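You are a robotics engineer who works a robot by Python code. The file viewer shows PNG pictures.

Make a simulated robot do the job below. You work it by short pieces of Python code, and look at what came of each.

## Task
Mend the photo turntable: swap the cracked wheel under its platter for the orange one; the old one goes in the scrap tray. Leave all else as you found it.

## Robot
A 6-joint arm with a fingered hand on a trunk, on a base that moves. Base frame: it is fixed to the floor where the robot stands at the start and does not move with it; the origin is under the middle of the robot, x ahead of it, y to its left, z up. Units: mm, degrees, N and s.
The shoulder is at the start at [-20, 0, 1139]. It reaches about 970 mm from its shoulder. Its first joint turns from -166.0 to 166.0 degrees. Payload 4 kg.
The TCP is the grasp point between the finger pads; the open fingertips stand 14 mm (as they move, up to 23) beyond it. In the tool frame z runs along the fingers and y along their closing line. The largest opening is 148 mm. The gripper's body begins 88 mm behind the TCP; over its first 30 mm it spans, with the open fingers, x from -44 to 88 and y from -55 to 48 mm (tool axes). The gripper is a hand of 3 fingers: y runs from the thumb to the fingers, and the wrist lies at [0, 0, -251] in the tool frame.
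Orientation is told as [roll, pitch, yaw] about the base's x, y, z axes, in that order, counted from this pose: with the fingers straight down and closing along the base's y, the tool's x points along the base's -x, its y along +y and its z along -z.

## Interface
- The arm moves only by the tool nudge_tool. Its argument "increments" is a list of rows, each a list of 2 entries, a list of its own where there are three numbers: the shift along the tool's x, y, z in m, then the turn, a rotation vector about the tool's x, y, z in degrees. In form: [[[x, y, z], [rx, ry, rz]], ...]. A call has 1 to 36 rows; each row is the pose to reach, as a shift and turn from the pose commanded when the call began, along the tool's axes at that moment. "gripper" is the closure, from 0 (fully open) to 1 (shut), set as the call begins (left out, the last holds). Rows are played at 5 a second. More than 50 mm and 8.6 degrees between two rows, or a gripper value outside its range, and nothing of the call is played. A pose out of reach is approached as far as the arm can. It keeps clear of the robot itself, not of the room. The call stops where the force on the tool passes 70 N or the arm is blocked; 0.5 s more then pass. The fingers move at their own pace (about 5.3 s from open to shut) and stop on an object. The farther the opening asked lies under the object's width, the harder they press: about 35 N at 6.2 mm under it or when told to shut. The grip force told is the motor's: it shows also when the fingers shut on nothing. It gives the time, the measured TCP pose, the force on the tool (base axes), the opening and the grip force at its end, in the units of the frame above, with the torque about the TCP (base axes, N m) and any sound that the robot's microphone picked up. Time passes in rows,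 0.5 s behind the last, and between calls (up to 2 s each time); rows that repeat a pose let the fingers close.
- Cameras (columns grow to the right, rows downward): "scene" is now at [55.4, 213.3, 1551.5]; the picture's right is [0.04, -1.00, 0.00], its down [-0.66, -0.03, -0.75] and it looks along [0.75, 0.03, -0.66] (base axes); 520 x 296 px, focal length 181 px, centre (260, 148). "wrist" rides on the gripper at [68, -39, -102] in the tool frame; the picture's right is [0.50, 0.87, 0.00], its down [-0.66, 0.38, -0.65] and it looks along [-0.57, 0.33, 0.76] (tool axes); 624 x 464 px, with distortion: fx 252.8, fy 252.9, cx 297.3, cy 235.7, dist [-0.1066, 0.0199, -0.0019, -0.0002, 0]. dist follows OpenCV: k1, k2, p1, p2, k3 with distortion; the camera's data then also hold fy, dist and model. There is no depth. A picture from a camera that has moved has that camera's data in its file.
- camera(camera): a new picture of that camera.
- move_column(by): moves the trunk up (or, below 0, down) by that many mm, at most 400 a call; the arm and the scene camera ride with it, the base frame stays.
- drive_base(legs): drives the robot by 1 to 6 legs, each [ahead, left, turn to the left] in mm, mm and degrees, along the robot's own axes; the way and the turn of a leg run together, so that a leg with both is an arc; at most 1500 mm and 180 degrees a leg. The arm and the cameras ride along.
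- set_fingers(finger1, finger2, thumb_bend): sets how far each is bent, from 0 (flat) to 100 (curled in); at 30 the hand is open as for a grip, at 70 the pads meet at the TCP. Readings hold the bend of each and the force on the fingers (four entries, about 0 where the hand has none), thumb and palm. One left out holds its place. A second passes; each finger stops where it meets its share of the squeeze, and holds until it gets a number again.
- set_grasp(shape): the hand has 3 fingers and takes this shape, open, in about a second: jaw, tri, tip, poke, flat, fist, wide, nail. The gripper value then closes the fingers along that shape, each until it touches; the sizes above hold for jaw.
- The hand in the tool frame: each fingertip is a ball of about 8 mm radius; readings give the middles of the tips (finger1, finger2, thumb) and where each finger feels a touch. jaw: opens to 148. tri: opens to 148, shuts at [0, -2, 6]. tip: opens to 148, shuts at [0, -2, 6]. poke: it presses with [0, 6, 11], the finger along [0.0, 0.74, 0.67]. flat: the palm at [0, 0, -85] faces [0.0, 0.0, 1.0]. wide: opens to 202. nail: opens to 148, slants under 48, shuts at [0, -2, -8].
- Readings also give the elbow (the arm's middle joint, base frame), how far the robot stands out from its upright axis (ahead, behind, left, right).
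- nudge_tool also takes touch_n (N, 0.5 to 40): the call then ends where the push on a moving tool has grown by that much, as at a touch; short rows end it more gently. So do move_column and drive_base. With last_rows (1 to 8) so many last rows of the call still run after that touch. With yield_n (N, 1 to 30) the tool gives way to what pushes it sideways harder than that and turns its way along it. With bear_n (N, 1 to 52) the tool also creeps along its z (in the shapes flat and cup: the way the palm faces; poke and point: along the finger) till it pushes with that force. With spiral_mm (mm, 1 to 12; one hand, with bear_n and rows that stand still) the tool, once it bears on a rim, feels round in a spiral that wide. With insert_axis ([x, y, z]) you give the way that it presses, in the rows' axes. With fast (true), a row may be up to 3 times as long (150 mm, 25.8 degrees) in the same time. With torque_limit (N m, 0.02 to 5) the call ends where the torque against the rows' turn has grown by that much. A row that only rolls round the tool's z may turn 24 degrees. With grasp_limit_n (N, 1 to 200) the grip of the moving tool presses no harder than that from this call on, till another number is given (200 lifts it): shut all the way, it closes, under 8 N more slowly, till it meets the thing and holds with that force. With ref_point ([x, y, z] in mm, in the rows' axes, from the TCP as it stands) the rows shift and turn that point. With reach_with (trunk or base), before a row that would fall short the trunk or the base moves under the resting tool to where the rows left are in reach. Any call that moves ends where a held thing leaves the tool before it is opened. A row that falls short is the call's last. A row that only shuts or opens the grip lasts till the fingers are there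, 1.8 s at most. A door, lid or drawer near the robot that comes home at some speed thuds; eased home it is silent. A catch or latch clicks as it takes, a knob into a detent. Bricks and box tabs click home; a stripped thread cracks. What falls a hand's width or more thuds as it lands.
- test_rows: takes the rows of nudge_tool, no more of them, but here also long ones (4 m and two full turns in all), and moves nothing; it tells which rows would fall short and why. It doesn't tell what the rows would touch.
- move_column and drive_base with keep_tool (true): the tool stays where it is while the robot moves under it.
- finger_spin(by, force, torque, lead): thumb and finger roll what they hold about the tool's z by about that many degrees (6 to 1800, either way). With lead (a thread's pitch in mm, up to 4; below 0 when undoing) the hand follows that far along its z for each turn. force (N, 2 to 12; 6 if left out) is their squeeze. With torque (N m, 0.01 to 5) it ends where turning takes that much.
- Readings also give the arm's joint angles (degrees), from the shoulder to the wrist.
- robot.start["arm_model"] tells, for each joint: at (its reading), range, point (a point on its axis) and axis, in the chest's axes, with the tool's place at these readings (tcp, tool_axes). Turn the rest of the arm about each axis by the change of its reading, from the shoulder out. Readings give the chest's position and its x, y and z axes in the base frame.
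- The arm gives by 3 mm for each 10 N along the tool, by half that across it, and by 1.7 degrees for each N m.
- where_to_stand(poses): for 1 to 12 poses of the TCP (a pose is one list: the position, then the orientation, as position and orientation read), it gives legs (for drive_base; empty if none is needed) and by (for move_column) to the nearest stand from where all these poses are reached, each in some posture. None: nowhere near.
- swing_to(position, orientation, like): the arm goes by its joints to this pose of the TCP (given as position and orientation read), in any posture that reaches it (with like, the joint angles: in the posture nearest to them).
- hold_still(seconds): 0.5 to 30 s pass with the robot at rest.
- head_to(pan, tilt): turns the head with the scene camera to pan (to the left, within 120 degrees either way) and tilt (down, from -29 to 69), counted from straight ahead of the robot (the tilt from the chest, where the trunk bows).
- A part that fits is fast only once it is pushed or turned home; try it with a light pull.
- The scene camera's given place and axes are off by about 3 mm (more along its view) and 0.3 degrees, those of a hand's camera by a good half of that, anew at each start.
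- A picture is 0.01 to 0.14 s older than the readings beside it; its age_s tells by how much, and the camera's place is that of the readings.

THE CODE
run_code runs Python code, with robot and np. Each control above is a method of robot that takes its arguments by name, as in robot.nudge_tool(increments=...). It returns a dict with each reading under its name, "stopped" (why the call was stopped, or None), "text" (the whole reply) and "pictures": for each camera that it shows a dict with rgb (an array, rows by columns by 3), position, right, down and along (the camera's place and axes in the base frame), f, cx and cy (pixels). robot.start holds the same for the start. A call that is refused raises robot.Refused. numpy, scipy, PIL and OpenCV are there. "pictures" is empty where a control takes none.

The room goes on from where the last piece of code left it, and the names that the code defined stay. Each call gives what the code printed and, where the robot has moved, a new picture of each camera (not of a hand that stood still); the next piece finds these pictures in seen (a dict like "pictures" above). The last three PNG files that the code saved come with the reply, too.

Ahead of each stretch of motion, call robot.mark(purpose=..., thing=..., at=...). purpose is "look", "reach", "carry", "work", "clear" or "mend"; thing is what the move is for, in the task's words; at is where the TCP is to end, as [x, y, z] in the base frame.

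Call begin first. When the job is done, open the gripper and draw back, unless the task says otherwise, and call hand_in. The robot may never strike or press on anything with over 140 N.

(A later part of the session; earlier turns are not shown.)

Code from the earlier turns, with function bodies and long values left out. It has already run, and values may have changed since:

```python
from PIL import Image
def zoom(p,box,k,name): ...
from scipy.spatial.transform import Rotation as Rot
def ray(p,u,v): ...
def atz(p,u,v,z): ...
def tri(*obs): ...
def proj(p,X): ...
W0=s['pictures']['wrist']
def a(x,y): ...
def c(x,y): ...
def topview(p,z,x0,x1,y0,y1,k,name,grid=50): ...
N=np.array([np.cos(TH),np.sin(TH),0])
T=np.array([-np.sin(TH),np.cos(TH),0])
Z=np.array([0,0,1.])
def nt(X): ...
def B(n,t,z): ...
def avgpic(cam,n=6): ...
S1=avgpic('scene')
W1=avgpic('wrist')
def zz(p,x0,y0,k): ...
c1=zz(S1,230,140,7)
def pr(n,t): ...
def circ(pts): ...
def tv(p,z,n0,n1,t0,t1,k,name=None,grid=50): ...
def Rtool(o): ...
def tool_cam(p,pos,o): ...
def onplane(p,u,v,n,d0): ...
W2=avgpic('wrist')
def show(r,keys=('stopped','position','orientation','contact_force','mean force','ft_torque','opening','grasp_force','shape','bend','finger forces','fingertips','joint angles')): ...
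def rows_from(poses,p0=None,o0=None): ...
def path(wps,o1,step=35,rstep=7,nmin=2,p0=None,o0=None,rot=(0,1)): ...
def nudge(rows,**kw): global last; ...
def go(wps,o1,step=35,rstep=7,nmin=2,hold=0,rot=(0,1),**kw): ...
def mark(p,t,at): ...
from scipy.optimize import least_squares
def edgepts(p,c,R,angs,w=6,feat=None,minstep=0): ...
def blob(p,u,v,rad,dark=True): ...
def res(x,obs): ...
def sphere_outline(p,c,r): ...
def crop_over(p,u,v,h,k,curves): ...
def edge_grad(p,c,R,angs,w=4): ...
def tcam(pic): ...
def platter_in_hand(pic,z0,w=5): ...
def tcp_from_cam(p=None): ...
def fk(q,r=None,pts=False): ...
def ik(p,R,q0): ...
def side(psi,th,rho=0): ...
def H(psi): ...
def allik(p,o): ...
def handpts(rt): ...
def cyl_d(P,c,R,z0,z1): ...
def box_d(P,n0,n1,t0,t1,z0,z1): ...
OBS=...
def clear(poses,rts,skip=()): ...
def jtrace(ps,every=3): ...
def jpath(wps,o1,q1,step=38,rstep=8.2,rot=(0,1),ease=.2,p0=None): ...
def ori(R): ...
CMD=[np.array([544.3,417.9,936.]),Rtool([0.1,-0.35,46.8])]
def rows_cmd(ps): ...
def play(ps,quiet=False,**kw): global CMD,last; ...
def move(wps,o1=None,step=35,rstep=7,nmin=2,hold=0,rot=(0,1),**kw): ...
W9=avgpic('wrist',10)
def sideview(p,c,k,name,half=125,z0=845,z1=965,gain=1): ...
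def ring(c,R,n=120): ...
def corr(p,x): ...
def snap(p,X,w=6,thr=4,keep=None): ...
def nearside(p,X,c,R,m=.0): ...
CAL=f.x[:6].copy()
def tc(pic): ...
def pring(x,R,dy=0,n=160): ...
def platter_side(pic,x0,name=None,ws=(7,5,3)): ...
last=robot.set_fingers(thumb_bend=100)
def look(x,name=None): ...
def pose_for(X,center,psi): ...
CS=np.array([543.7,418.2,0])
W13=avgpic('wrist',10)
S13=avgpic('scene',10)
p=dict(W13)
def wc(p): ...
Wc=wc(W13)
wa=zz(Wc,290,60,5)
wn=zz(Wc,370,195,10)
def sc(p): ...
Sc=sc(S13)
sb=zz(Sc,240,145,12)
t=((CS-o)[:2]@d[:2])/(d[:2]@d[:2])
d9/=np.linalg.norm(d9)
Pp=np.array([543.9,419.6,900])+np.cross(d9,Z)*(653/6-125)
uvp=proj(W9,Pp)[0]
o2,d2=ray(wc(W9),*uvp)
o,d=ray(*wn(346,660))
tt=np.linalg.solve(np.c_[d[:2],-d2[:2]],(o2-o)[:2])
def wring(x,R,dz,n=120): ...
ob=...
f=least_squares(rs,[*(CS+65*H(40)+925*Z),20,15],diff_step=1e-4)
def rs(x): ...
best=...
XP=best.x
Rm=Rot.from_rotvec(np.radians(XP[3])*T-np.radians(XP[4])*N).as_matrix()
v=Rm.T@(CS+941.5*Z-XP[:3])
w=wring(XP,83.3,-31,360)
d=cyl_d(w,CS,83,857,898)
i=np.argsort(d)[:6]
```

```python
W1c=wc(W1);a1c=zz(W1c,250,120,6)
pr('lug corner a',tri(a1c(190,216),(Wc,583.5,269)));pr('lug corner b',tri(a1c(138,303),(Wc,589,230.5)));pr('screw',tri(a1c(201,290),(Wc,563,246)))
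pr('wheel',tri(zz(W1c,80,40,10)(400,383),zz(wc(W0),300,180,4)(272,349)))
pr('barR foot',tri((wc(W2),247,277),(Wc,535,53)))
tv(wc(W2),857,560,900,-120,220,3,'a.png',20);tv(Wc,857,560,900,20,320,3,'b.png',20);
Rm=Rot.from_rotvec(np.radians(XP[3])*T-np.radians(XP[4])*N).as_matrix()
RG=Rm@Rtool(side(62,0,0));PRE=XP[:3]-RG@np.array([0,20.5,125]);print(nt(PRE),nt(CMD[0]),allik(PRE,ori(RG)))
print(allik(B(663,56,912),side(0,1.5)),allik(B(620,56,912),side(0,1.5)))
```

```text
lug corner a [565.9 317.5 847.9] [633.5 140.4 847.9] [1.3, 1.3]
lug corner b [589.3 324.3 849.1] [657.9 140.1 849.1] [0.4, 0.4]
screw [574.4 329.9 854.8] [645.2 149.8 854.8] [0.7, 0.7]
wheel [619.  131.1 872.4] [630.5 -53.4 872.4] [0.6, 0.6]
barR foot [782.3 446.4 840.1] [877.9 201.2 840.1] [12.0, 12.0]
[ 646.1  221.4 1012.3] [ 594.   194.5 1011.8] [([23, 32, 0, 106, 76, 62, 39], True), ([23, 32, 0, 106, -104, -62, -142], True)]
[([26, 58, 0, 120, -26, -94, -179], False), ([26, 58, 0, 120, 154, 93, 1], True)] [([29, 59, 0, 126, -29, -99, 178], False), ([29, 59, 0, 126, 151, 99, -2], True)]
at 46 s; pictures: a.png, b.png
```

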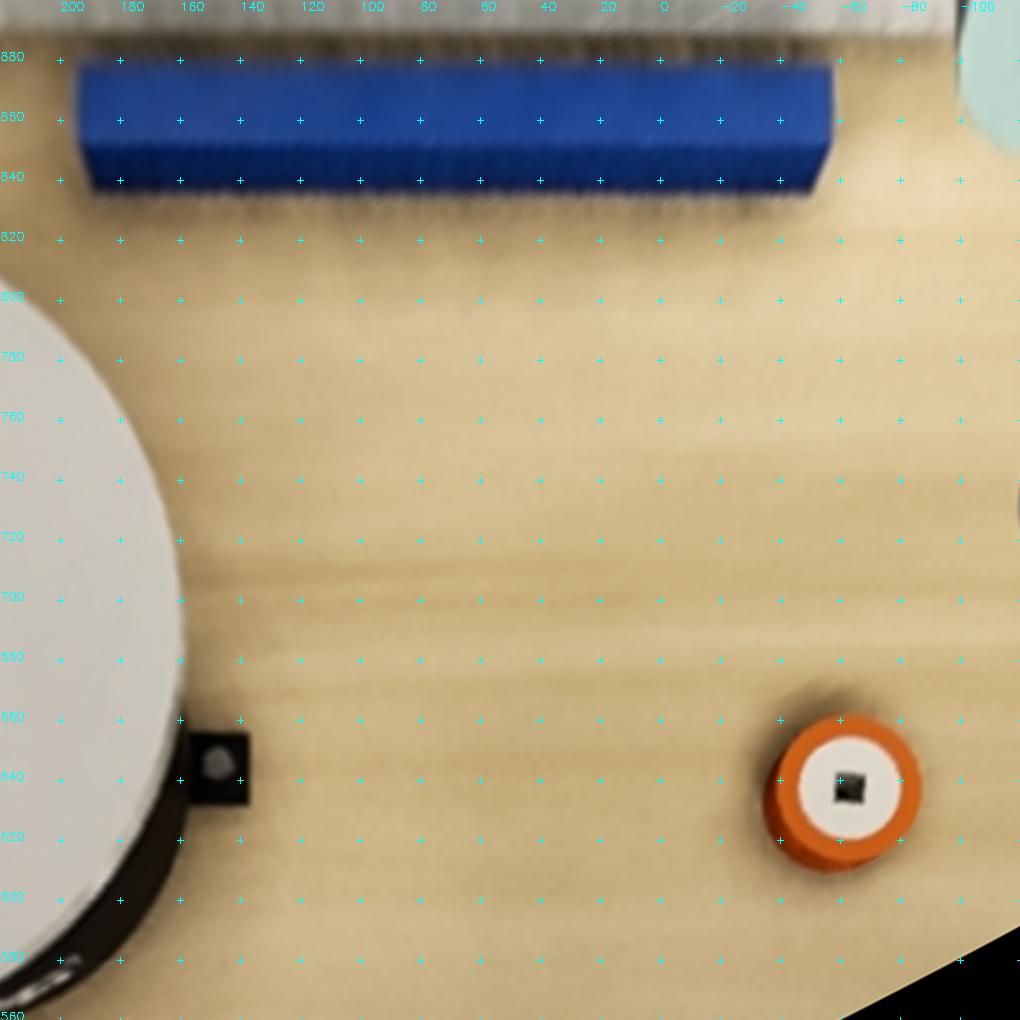

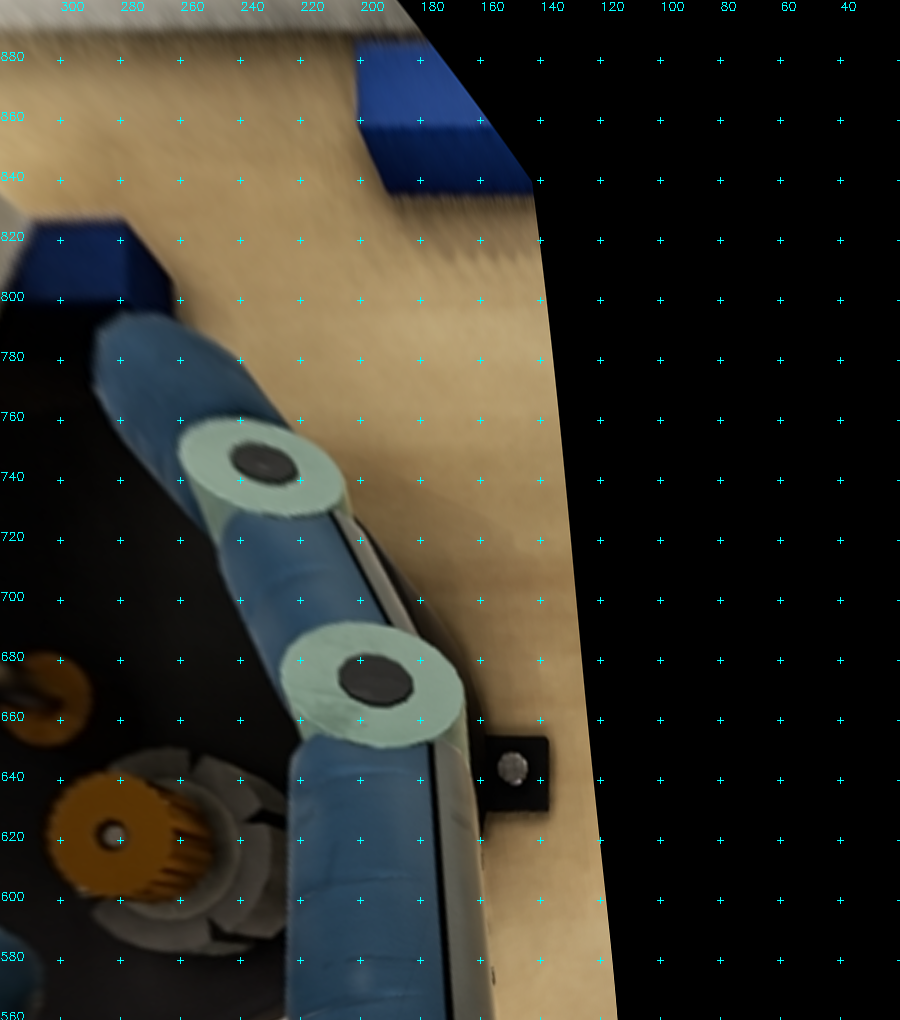

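```python
FORK=np.array([[sx*x,y,z,r_] for sx in(1,-1) for x,y,z,r_ in[(70,41,5,9),(69,40,-17,10),(59,34,-48,11)]]+[[0,9,-7,9],[0,-12,-12,10]])
ps=path([PRE],ori(RG),20,7,p0=CMD[0],o0=ori(CMD[1]))
print([round(float((cyl_d((p+FORK[:,:3]@R.T-XP[:3])@Rm,[0,0],101,-31,0)-FORK[:,3]).min())) for p,R in ps])
mark('mend','platter',PRE)
last=robot.set_fingers(finger1=31,finger2=31,thumb_bend=80)
play(ps);X5=look([0,20.5,125,0,0],'a.png')
```

```text
[47, 44, 40, 35, 31, 26, 24]
position: [556.0, 400.5, 1012.8]
orientation: [-57.0, 2.2, 169.7]
contact_force: [0.2, -0.5, 0.3]
ft_torque: [0.0, 0.02, -0.05]
opening: 62.3
grasp_force: 0.0
shape: fingers
bend: [31.0, 31.0, 80.0]
finger forces: [0.0, 0.0, 0.0, 0.0, 0.0, 0.0]
fingertips: [[70.2, 40.6, 6.8], [-70.3, 39.7, 6.8], [0.2, 9.6, -5.1]]
joint angles: [22.7, 32.4, 0.0, 105.5, 75.4, 62.4, 38.6]
joints allow a turn about the tool's z of: [130.0, -210.0]
nt [ 648.   222.7 1012.8] stopped None
platter in tool xyz, droop, roll [-1.3000e+00  1.7760e+01  1.2132e+02 -8.0000e-01 -5.0000e-02] 100 0.21
tcp [ 554.3  399.8 1013.2] [-57.02   2.24 169.68] platter [572.6 490.1 932.3] [689.8 303.7 932.3] normal lean n,t [12.18 28.05]
at 49 s; pictures: scene, wrist, a.png
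```

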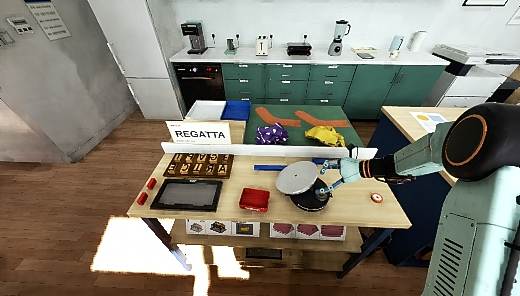

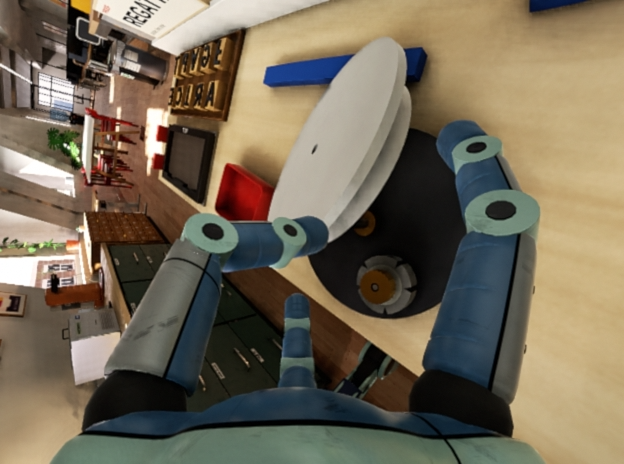

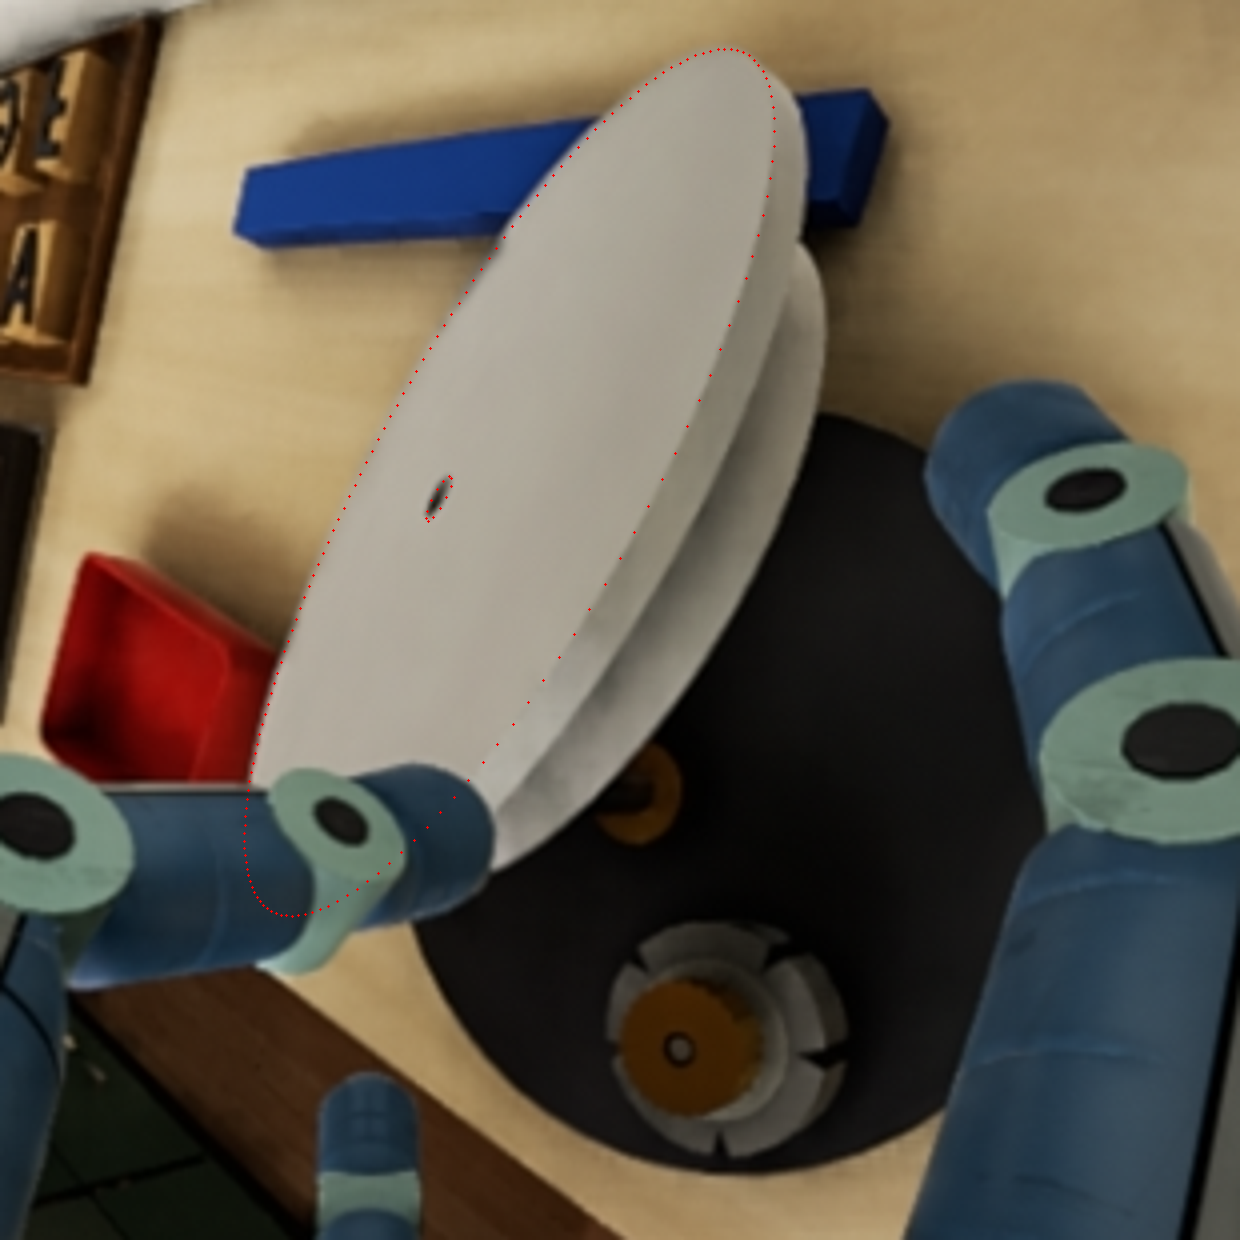

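```python
W14=avgpic('wrist',10)
def Rp(X):return Rot.from_rotvec(np.radians([-X[3],0,X[4]])).as_matrix()
def rel_target(Xnow,Xwant):
    c_=CMD[0]+CMD[1]@np.array(Xnow[:3]);R=CMD[1]@Rp(Xnow)@Rp(Xwant).T
    return c_-R@np.array(Xwant[:3],float),ori(R)
pa,o1=rel_target(X5,[0,21,105,-.3,0]);pb,o1=rel_target(X5,[0,21,66,-.3,0])
mark('mend','platter',pb)
move([pa,pb],o1,step=9,touch_n=3,rot=(0,.4));X6=look([0,21,66,-.3,0])
```

```text
position: [563.2, 445.5, 984.4]
orientation: [-57.8, 2.3, 169.6]
contact_force: [-0.5, 0.0, -0.4]
ft_torque: [0.0, 0.0, 0.03]
opening: 62.3
grasp_force: 0.1
shape: fingers
bend: [31.0, 31.0, 80.0]
finger forces: [0.0, 0.0, 0.0, 0.1, 0.0, 0.0]
fingertips: [[70.2, 40.6, 6.8], [-70.3, 39.7, 6.8], [0.2, 9.6, -5.1]]
joint angles: [17.4, 36.3, 0.0, 104.3, 81.1, 59.1, 36.2]
joints allow a turn about the tool's z of: [130.0, -210.0]
nt [667.9 263.7 984.4] stopped None
platter in tool xyz, droop, roll [ 1.000e-02  2.140e+01  6.721e+01  1.000e-01 -3.700e-01] 120 0.3
tcp [563.3 445.7 984.8] [-57.87   2.26 169.47] platter [573.7 490.1 931. ] [690.9 303.3 931. ] normal lean n,t [12.   28.19]
at 52 s; pictures: scene, wrist
```

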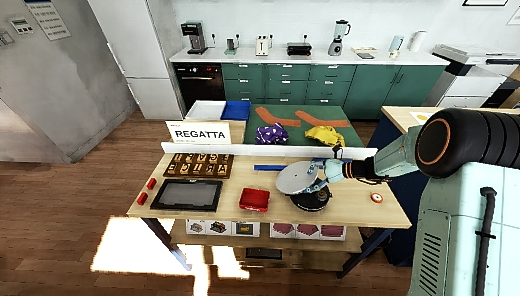

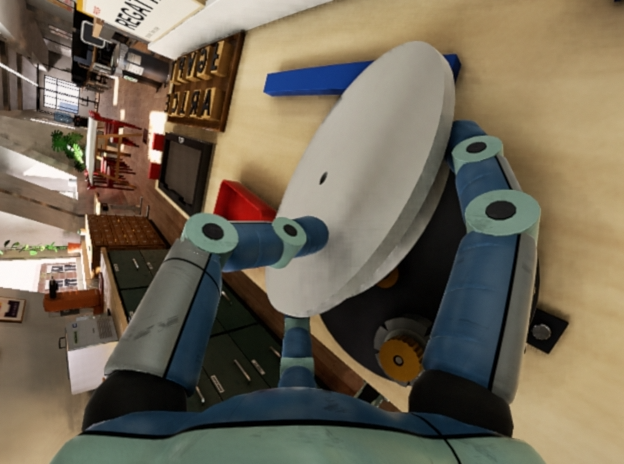

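```python
pb,o1=rel_target(X6,[0,23.6,64.3,-.2,0])
move([pb],o1,step=2.5,quiet=True);print(last['finger forces'])
last=robot.set_fingers(thumb_bend=93);show(last)
X7=look([0,24,64.5,-.3,0])
```

```text
[0.1, 0.2, 0.1, 0.0, 0.0, 0.0]
position: [564.4, 449.5, 985.0]
orientation: [-57.2, 2.6, 169.6]
contact_force: [0.5, 0.0, 0.7]
mean force: [-0.04, -0.48, 0.13]
ft_torque: [-0.07, 0.0, -0.04]
opening: 62.7
grasp_force: 12.4
shape: fingers
bend: [31.0, 31.0, 91.0]
finger forces: [6.8, 7.1, 0.0, 0.1, 11.7, 0.1]
fingertips: [[68.9, 39.3, 5.4], [-70.2, 39.2, 6.0], [0.4, 18.9, -22.7]]
touch: [[68.3, 33.0, -3.7], [-66.9, 33.2, -7.1], [1.1, 26.5, -18.6]]
joint angles: [16.7, 36.0, 0.0, 104.3, 81.1, 58.2, 36.6]
nt [670.2 267.2 985. ] stopped None
platter in tool xyz, droop, roll [ 2.800e-01  2.171e+01  6.503e+01 -2.480e+00 -6.000e-02] 125 0.22
tcp [564.4 450.1 985.1] [-57.13   2.48 169.52] platter [574.7 491.7 931.6] [692.3 304.6 931.6] normal lean n,t [11.33 26.76]
at 53 s; pictures: scene, wrist
```

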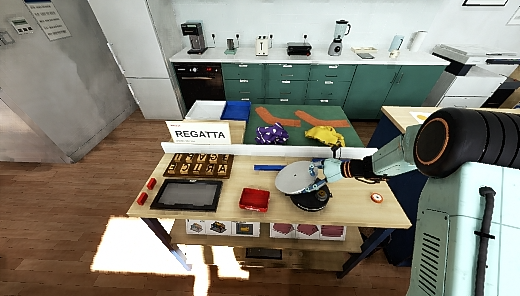

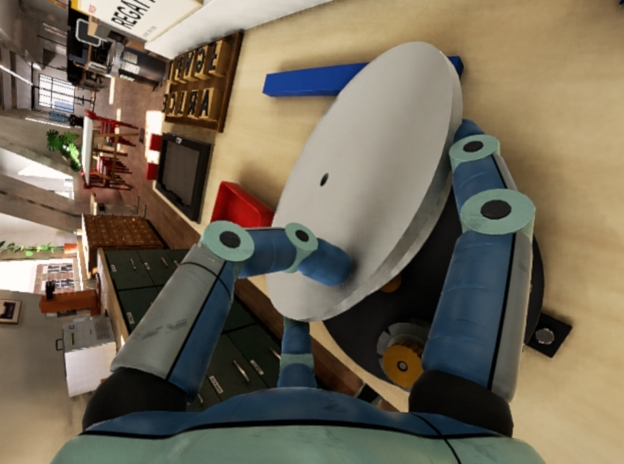

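```python
def ppath(X,cs,psi,step=20,rstep=4,rot=(0,1),nmin=3):
    c0=CMD[0]+CMD[1]@X[:3];_,o1=pose_for(X,cs[-1],psi)
    return [(c_-R@X[:3],R) for c_,R in path(cs,o1,step,rstep,nmin,p0=c0,o0=ori(CMD[1]),rot=rot)]
ps=ppath(X7,[B(692,304,950),B(694,295,995)],56,step=9,rstep=4,rot=(.08,1))
mark('carry','platter',ps[-1][0])
play(ps);X8=look(X7)
```

```text
position: [560.4, 423.0, 1020.9]
orientation: [-87.2, -0.1, 162.8]
contact_force: [0.4, 1.2, -2.3]
ft_torque: [-0.17, 0.01, -0.01]
opening: 62.7
grasp_force: 12.9
shape: fingers
bend: [32.0, 32.0, 93.0]
finger forces: [6.9, 7.1, 0.1, 0.1, 11.3, 0.0]
fingertips: [[69.5, 37.3, 5.9], [-69.6, 38.2, 5.4], [0.0, 17.5, -23.5]]
touch: [[69.5, 31.3, 1.2], [-68.2, 32.0, -1.3], [1.0, 24.7, -18.0]]
joint angles: [23.6, 45.0, 0.0, 108.4, 100.0, 86.1, 20.6]
joints allow a turn about the tool's z of: [150.0, -190.0]
nt [ 658.7  243.  1020.9] stopped None
platter in tool xyz, droop, roll [ 0.25 23.61 65.07  0.35 -0.12] 135 0.15
tcp [ 560.8  422.4 1020.6] [-8.7210e+01 -1.4000e-01  1.6262e+02] platter [580.  483.3 993.8] [695.  295.  993.8] normal lean n,t [1.78 2.58]
at 56 s; pictures: scene, wrist
```

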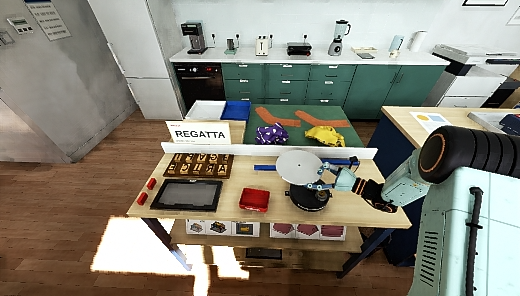

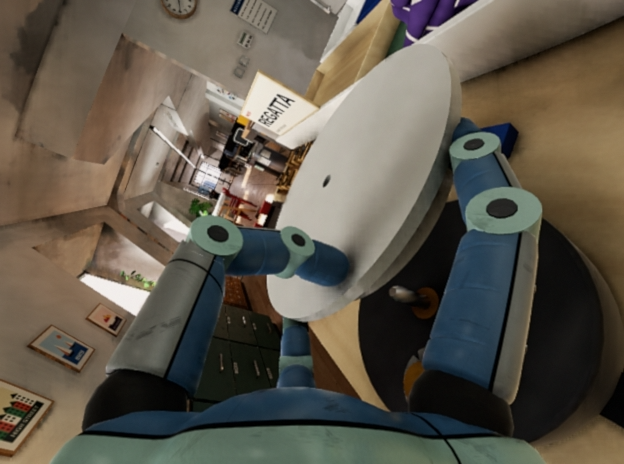

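```python
Xc=X8+[0,0,0,-.8,0]
ps=ppath(Xc,[B(715,175,996),B(729,78,990),B(732,56,955),B(732,56,912)],0,step=20,rstep=4,rot=(0,.8))
jtrace(ps);t=robot.test_rows(increments=rows_cmd(ps))['text'];print(len(ps),t)
if 'every row is in reach' in t:
    mark('carry','platter',ps[-1][0]);play(ps);X9=look(X8)
```

```text
[[ 24  45   0 109 101  86  20   0]
 [ 26  44   0 113 106  86  17   0]
 [ 28  43   0 118 114  86  13   0]
 [ 29  42   0 122 124  86  10   0]
 [ 29  42   0 125 136  86   7   0]
 [ 27  43   0 127 149  87   5   0]
 [ 26  49   0 124 154  90   3   0]
 [ 26  54   0 122 154  93   2   0]
 [ 26  55   0 121 154  93   2   0]]
23 every row is in reach
fingertips at the last pose, as now bent (base frame): [[648.0, 183.0, 899.0], [608.0, 315.0, 899.0], [600.0, 240.0, 919.0]]
position: [623.6, 246.7, 936.4]
orientation: [-89.6, -0.2, 107.0]
contact_force: [0.3, -0.3, -3.0]
ft_torque: [-0.07, 0.18, 0.01]
opening: 62.1
grasp_force: 13.0
shape: fingers
bend: [32.0, 32.0, 85.0]
finger forces: [7.2, 7.1, 0.1, 0.0, 11.4, 0.1]
fingertips: [[69.5, 37.3, 5.9], [-69.6, 38.2, 5.4], [-0.2, 18.2, -22.4]]
touch: [[68.5, 31.5, 2.5], [-68.7, 31.5, 0.0], [2.2, 24.0, -17.2]]
joint angles: [26.0, 55.2, 0.0, 120.8, 154.0, 92.8, 1.9]
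joints allow a turn about the tool's z of: [170.0, -170.0]
nt [668.3  55.9 936.4] stopped None
platter in tool xyz, droop, roll [ 0.37 24.97 65.37  1.45 -0.17] 81 0.1
tcp [623.6 247.9 934.9] [-89.7   -0.14 106.96] platter [686.1 266.6 909.6] [733.9  57.  909.6] normal lean n,t [1.75 0.03]
at 61 s; pictures: scene, wrist
```

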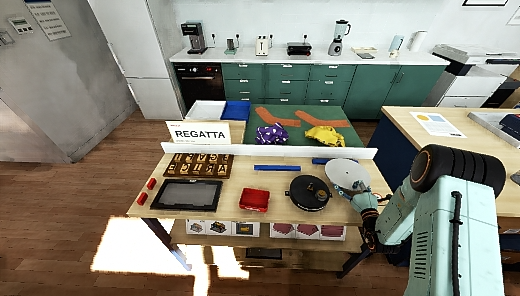

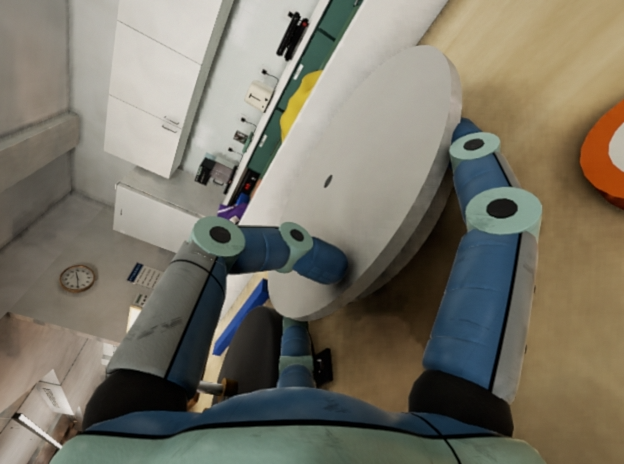

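```python
W15=avgpic('wrist')
p1=CMD[0].copy();p1[2]=911.
mark('carry','platter',p1)
move([p1],step=5,touch_n=7,hold=2);X10=look([0.3,23,65.4,0,0])
```

```text
position: [622.7, 247.1, 917.6]
orientation: [-89.8, -0.1, 106.9]
contact_force: [0.6, -0.6, 5.4]
mean force: [-1.05, -0.46, 5.07]
ft_torque: [-0.02, 0.07, -0.02]
opening: 65.5
grasp_force: 2.3
shape: fingers
bend: [28.0, 28.0, 87.0]
finger forces: [0.0, 0.0, 0.0, 0.0, 4.7, 0.1]
fingertips: [[69.5, 47.0, 6.1], [-71.0, 46.1, 3.8], [-0.1, 19.1, -22.2]]
touch: [-, -, [1.2, 26.6, -18.2]]
joint angles: [25.8, 58.7, 0.0, 118.6, 154.2, 94.3, 1.3]
joints allow a turn about the tool's z of: [170.0, -170.0]
stopped in row 9: the force on the tool changed by as much as was asked; the commanded pose now lies on the row's line, as far along as the tool got
nt [667.5  56.6 917.6] stopped stopped in row 9: the force on the tool changed by as much as was asked; the commanded pose now lies on the row's line, as far along as the tool got
CMD reset [623.5 247.8 916.2] [-89.94  -0.12 106.91]
platter in tool xyz, droop, roll [ 2.500e-01  2.419e+01  6.472e+01 -3.000e-02  0.000e+00] 124 0.1
tcp [623.5 247.8 916.2] [-89.94  -0.12 106.91] platter [685.5 266.4 891.9] [733.2  56.9 891.9] normal lean n,t [ 0.03 -0.12]
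at 63 s; pictures: scene, wrist
```

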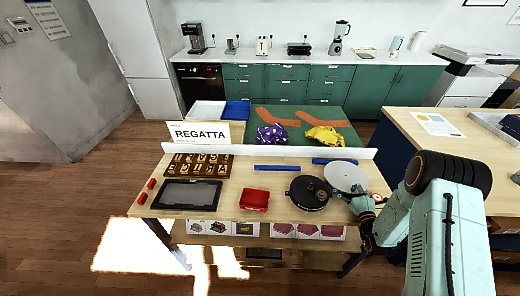

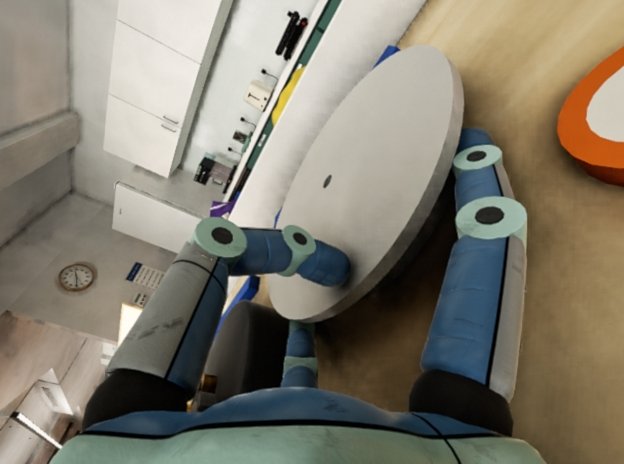

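```python
W16=avgpic('wrist')
mark('clear','platter',CMD[0]-50*N)
last=robot.set_fingers(finger1=31,finger2=31,thumb_bend=76);show(last)
X11=look(X10);p_,o_=tcp_from_cam();CMD=[p_,Rtool(o_)];PARK=p_+Rtool(o_)@X11[:3];PARK_TCP=[p_.copy(),o_.copy()]
```

```text
position: [622.6, 248.2, 915.2]
orientation: [-89.8, -0.2, 106.9]
contact_force: [-0.3, 0.1, 0.5]
mean force: [0.13, 0.08, 1.18]
ft_torque: [-0.03, 0.01, -0.01]
opening: 64.5
grasp_force: 0.1
shape: fingers
bend: [31.0, 31.0, 76.0]
finger forces: [0.0, 0.0, 0.1, 0.1, 0.1, 0.1]
fingertips: [[68.3, 39.7, 5.9], [-69.2, 40.2, 5.7], [0.1, 2.0, -0.4]]
joint angles: [25.8, 58.9, 0.0, 118.6, 154.2, 94.4, 1.3]
nt [667.8  57.7 915.2] stopped None
platter in tool xyz, droop, roll [ 3.500e-01  2.232e+01  6.511e+01 -7.000e-02 -6.000e-02] 125 0.1
tcp [621.9 248.5 914.8] [-89.91  -0.26 106.88] platter [684.2 267.2 892.4] [732.3  58.  892.4] normal lean n,t [ 0.02 -0.2 ]
at 64 s; pictures: scene, wrist
```

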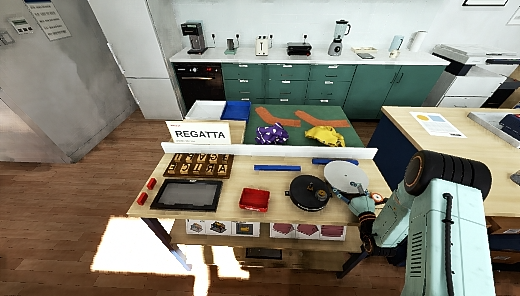

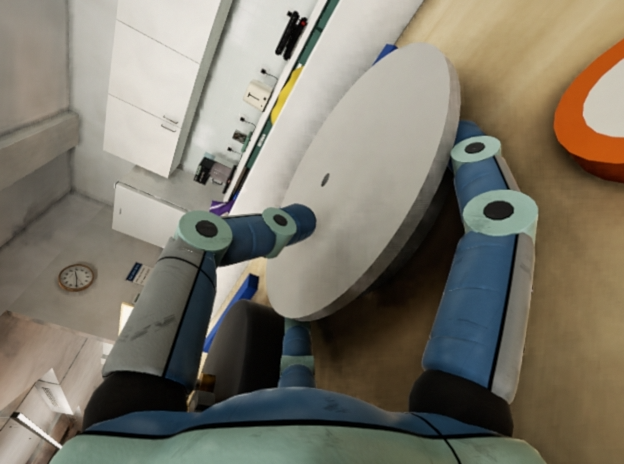

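```python
W14c=wc(W14)
def co(p,u0,v0,h,k):return lambda x,y:(p,u0-h+x/k-.5,v0-h+y/k-.5)
n14=co(W14c,360,180,155,4)
t=tri(wn(346,660),n14(680,1048));pr('nut',t);NUT=t[0]
n_,t_,z_=nt(NUT)
ims=[[tv(p,z,n_-35,n_+35,t_-35,t_+35,7,None,10) for z in (z_,z_-10,z_-13)] for p in(Wc,W14c)]
im=np.vstack([np.hstack(r_) for r_ in ims]);Image.fromarray((255*(im/255.)**(1/1.5)).astype(np.uint8)).save('a.png')
ims=[[tv(wc(p),z,595,665,-90,-20,7,None,10) for p in(W2,W0,W16)] for z in (871,874)]
Image.fromarray(np.vstack([np.hstack(r_) for r_ in ims])).save('b.png')
```

```text
nut [517.  371.3 928.9] [602.3 206.  928.9] [0.9, 0.9]
at 64 s; pictures: a.png, b.png
```

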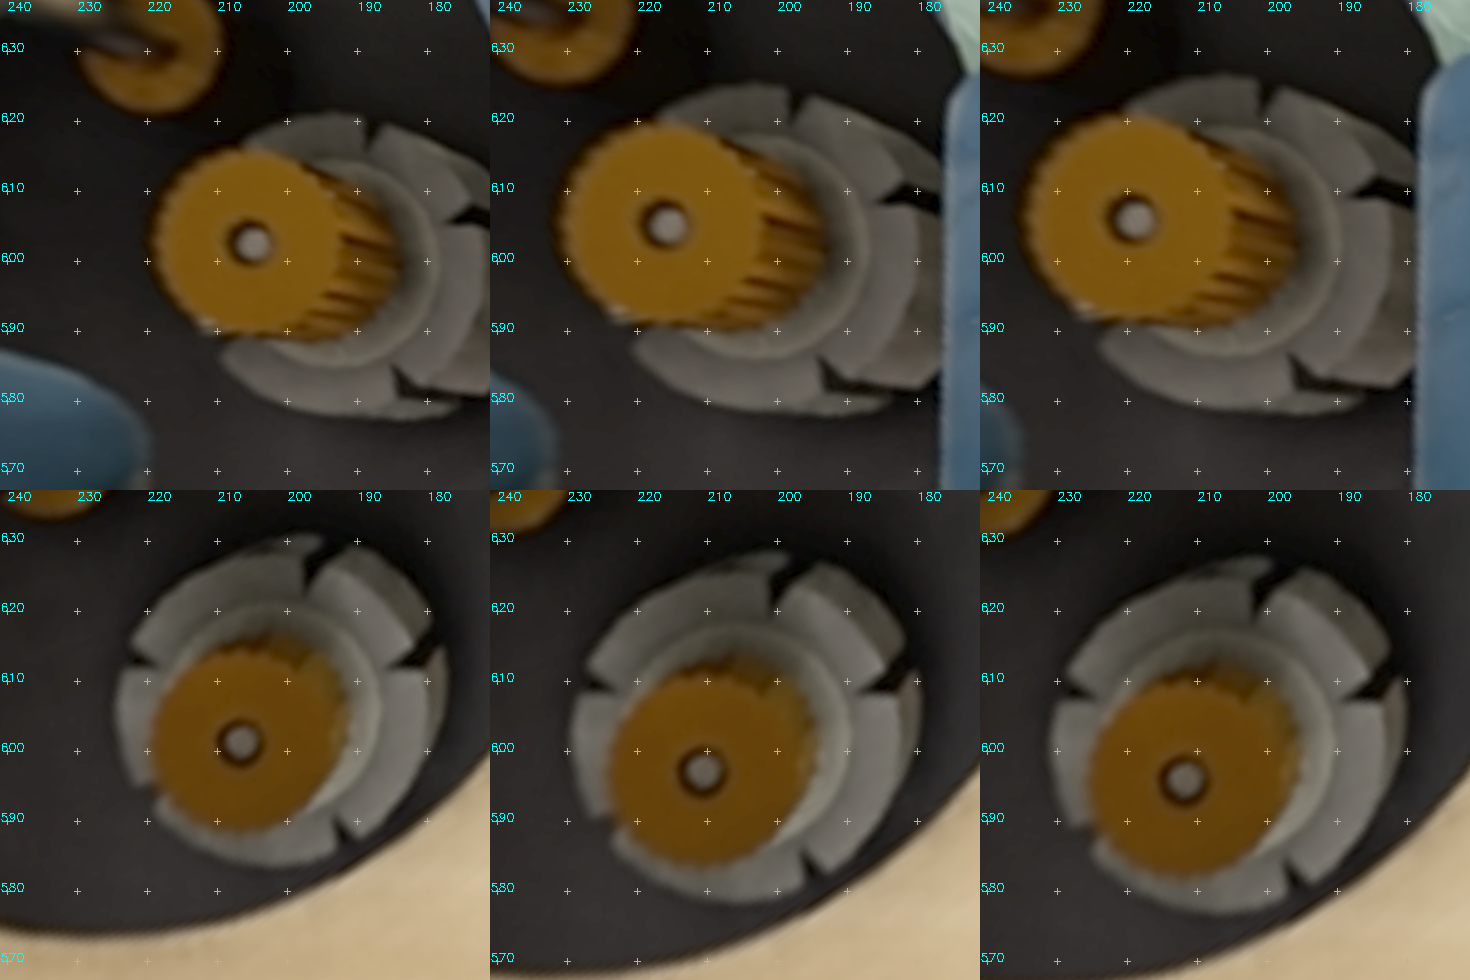

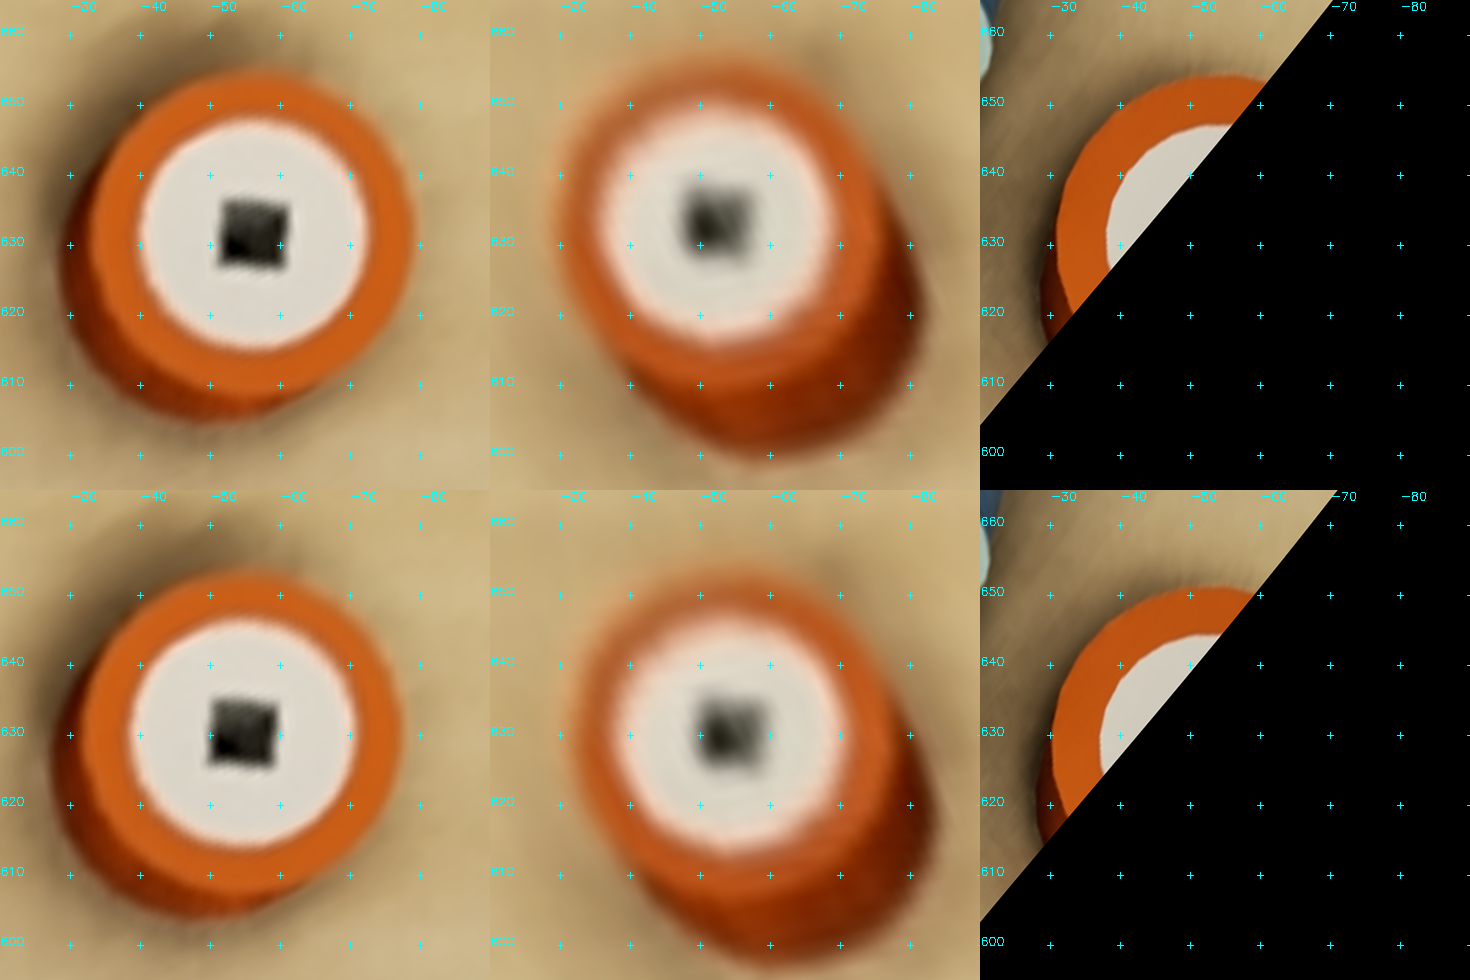

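```python
OBS['platter']=lambda P:cyl_d(P,PARK,101,858,893);OBS['drum']=lambda P:cyl_d(P,CS,84,857,898)
OBS['spindle']=lambda P:cyl_d(P,CS,6,898,942);OBS['nut']=lambda P:cyl_d(P,NUT,14,898,930)
def up(yaw_rel):return [0,0,16.8+yaw_rel]
def at(p,z):return np.array([p[0],p[1],z],float)
p0=CMD[0].copy()
mark('clear','platter',p0-50*N+75*Z)
ok=move([p0-15*N-.7*Z,p0-34*N-.5*Z,p0-46*N+14*Z,p0-50*N+75*Z],step=16,quiet=True)
mark('reach','nut',at(NUT,965))
last=robot.set_grasp(shape='tip')
ps=jpath([B(612,110,1030),B(604,185,1020),at(NUT,965)],up(-45),[2,30,0,95,0,48,-41],p0=CMD[0],rot=(0,.95))
jtrace(ps);cl=clear(ps,82);print(cl);t=robot.test_rows(increments=rows_cmd(ps))['text'];print(t)
if ok and 'every row is in reach' in t and min(v[0] for v in cl.values())>15:play(ps,gripper=0.72)
```

```text
q1 [  2.  27.   0. 100.   0.  46. -48.] 0.0
rows 32 turn step 8.1
[[ 32  46   0 132 143  94   0   0]
 [ 38  44   0 125 122  89   0   0]
 [ 41  43   0 116 102  86   1   0]
 [ 40  43   0 104  85  87   2   0]
 [ 37  44   0  93  69  89  -2   0]
 [ 31  43   0  85  56  89  -8   0]
 [ 25  41   0  80  43  87 -17   0]
 [ 18  37   0  80  31  82 -27   0]
 [ 12  33   0  85  19  72 -37   0]
 [  6  28   0  93   9  58 -45   0]
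 [  2  27   0 100   0  47 -48   0]
 [  2  27   0 100   0  46 -48   0]]
{'table': (85, 0), 'platter': (57, 0), 'drum': (52, 31), 'wheel': (77, 0), 'board': (198, 31), 'barR': (166, 31), 'barL': (138, 31), 'tray': (142, 31), 'spindle': (58, 31), 'nut': (54, 2)}
would fall short: row 26, 27, 28, 29, 30, 31, 32 (row 26: joint 4 at its end (1 is at the shoulder); short by 4.0 mm and 181.0 degrees; another posture of the arm reaches the last pose; with reach_with the robot looks for a place from which the rows are in reach)
fingertips at the last pose, as now bent (base frame): [[475.0, 440.0, 959.0], [600.0, 373.0, 958.0], [481.0, 300.0, 958.0]]
at 67 s; pictures: scene, wrist
```

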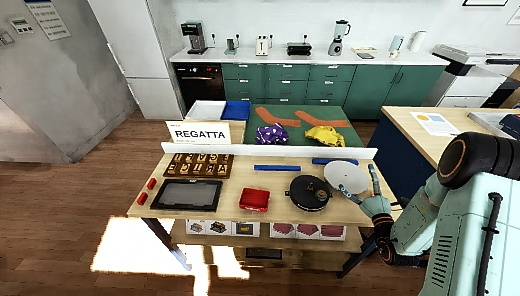

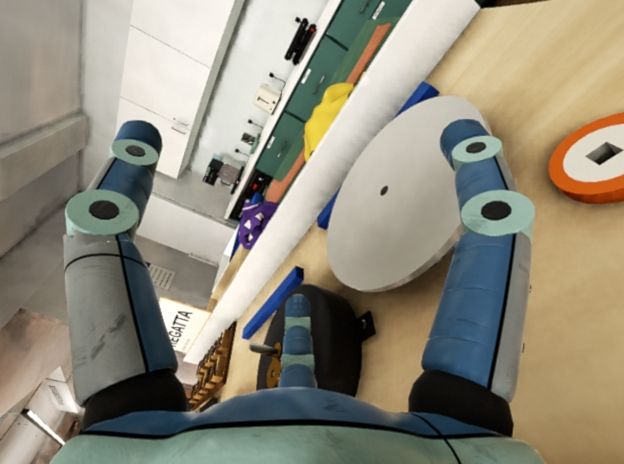

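```python
W17=avgpic('wrist')
def rows_from(poses,p0=None,o0=None):
    p0=np.array(last['position'] if p0 is None else p0,float);R0=Rtool(last['orientation'] if o0 is None else o0);out=[];prev=np.zeros(3)
    for p,R in poses:
        v=Rot.from_matrix(R0.T@R).as_rotvec(degrees=True);m=np.linalg.norm(v)
        if m>1:
            w=v/m*(m-360)
            if np.linalg.norm(w-prev)<np.linalg.norm(v-prev):v=w
        prev=v;out.append([(R0.T@(p-p0)/1000).tolist(),v.tolist()])
    return out
t=robot.test_rows(increments=rows_cmd(ps))['text'];print(t)
print(np.linalg.norm(np.diff([r_[1] for r_ in rows_cmd(ps)],axis=0),axis=1).max())
if 'every row is in reach' in t:
    try:play(ps,gripper=0.72)
    except robot.Refused as e:
        print(e);play(ps[:16],quiet=True,gripper=0.72) and play(ps[16:])
```

```text
every row is in reach
fingertips at the last pose, as now bent (base frame): [[475.0, 440.0, 959.0], [600.0, 373.0, 958.0], [481.0, 300.0, 958.0]]
8.230411029077882
position: [518.5, 371.7, 963.2]
orientation: [-0.4, 0.0, -27.9]
contact_force: [0.3, -0.6, 0.5]
ft_torque: [-0.02, -0.02, 0.01]
opening: 42.5
grasp_force: 0.1
shape: tip
bend: [59.0, 59.0, 58.0]
finger forces: [0.0, 0.0, 0.0, 0.1, 0.0, 0.1]
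fingertips: [[25.7, 14.0, 6.5], [-25.1, 14.4, 6.4], [0.3, -28.8, 5.9]]
joint angles: [2.4, 27.5, 0.0, 99.5, 0.0, 46.4, -47.6]
joints allow a turn about the tool's z of: [220.0, -120.0]
nt [603.8 206.  963.2] stopped None
at 74 s; pictures: scene, wrist
```

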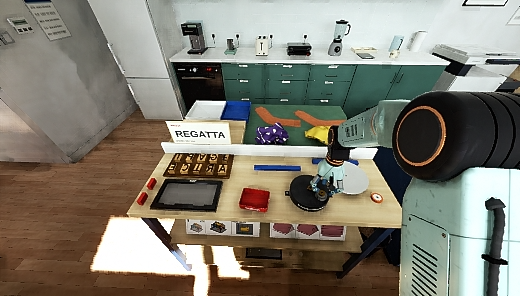

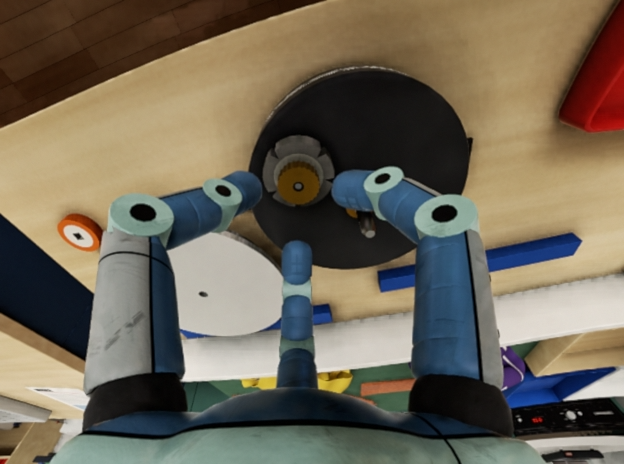

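```python
W18=avgpic('wrist',8);W18c=wc(W18);print(tcp_from_cam(W18),CMD[0])
def gz(p,box,k,name,g=1.5):
    q=dict(p);q['rgb']=(255*(p['rgb']/255.)**(1/g)).astype(np.uint8);zoom(q,box,k,name)
gz(W18,(255,125,395,250),9,'a.png')
def bright(p,u,v,rad=3):
    g=p['rgb'].astype(float)[...,2];u,v=int(round(u)),int(round(v));sub=g[v-rad:v+rad+1,u-rad:u+rad+1];w=np.clip(sub-(sub.max()+sub.min())/2,0,None);yy,xx=np.mgrid[-rad:rad+1,-rad:rad+1]
    return (p,u+(w*xx).sum()/w.sum(),v+(w*yy).sum()/w.sum())
b18=bright(W18c,298,186);print(b18[1:])
pr('nut',tri(wn(346,660),n14(680,1048),b18))
```

```text
(array([520.1, 370.2, 963.1]), array([ -0.31,  -0.11, -27.93])) [517.  371.3 965. ]
(np.float64(297.8863361547763), np.float64(185.79081015719467))
nut [517.5 370.  930.4] [602.4 204.6 930.4] [0.8, 1.4, 0.7]
at 74 s; pictures: a.png
```

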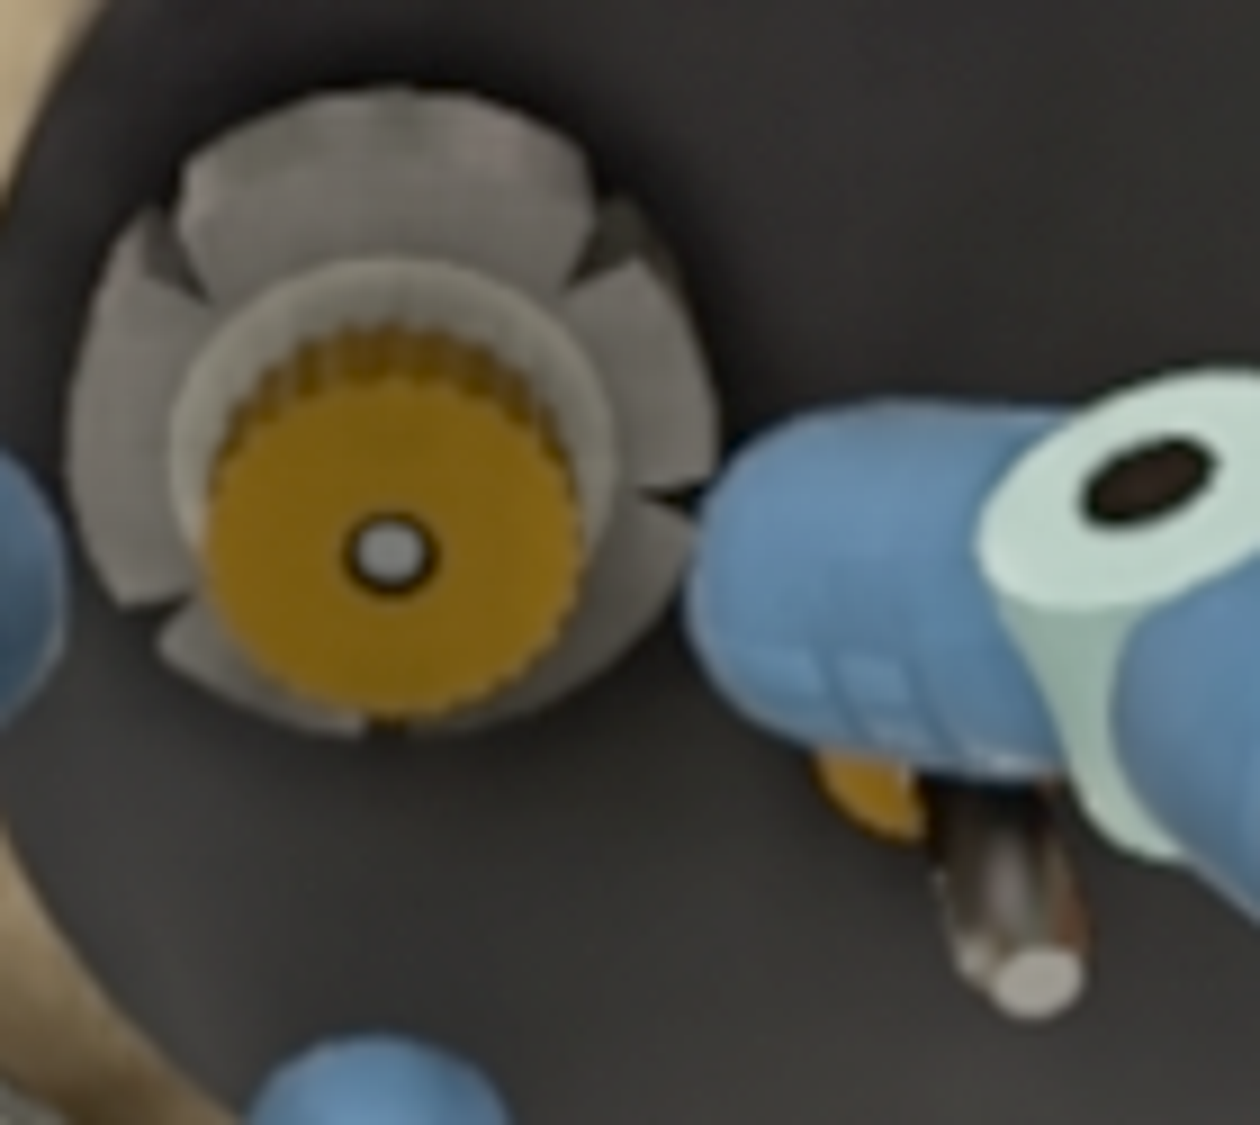

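```python
for cal in (np.zeros(6),CAL):print(onplane(corr(tcam(W18),cal),*b18[1:],Z,33.7))
CMD=[np.array([518.6,371.1,963.6]),Rtool([-.3,-.05,-27.95])]
d=(onplane(tcam(W18),*b18[1:],Z,33.7)+onplane(tc(W18),*b18[1:],Z,33.7))/2
NUT=CMD[0]+CMD[1]@d;print(NUT)
mark('reach','nut',at(NUT,931))
move([at(NUT,950),at(NUT,938)],up(-45),step=10,gripper=0.775,quiet=True)
move([at(NUT,927)],step=1.5,touch_n=2);print(tcp_from_cam())
```

```text
[ 1.16909993 -0.24180218 33.7       ]
[ 1.32251194 -1.32186531 33.7       ]
[517.07671019 370.82383455 929.90347961]
position: [518.3, 370.3, 931.6]
orientation: [0.0, 0.4, -28.5]
contact_force: [0.1, -0.1, 1.1]
ft_torque: [-0.02, -0.03, -0.05]
opening: 33.2
grasp_force: 0.0
shape: tip
bend: [61.0, 61.0, 61.0]
finger forces: [0.1, 0.4, 0.0, 0.0, 0.1, 0.0]
fingertips: [[20.2, 12.1, 6.3], [-21.3, 11.2, 6.0], [0.4, -25.5, 6.4]]
touch: [-, [-20.8, 10.3, 15.3], -]
joint angles: [2.6, 30.4, 0.0, 100.6, 0.8, 42.5, -47.9]
joints allow a turn about the tool's z of: [220.0, -120.0]
stopped in row 8: the force on the tool changed by as much as was asked; the commanded pose now lies on the row's line, as far along as the tool got
nt [603.2 204.7 931.6] stopped stopped in row 8: the force on the tool changed by as much as was asked; the commanded pose now lies on the row's line, as far along as the tool got
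CMD reset [518.  371.3 933.8] [ -0.06   0.37 -28.47]
(array([518. , 371.3, 933.8]), array([ -0.06,   0.37, -28.47]))
at 77 s; pictures: scene, wrist
```

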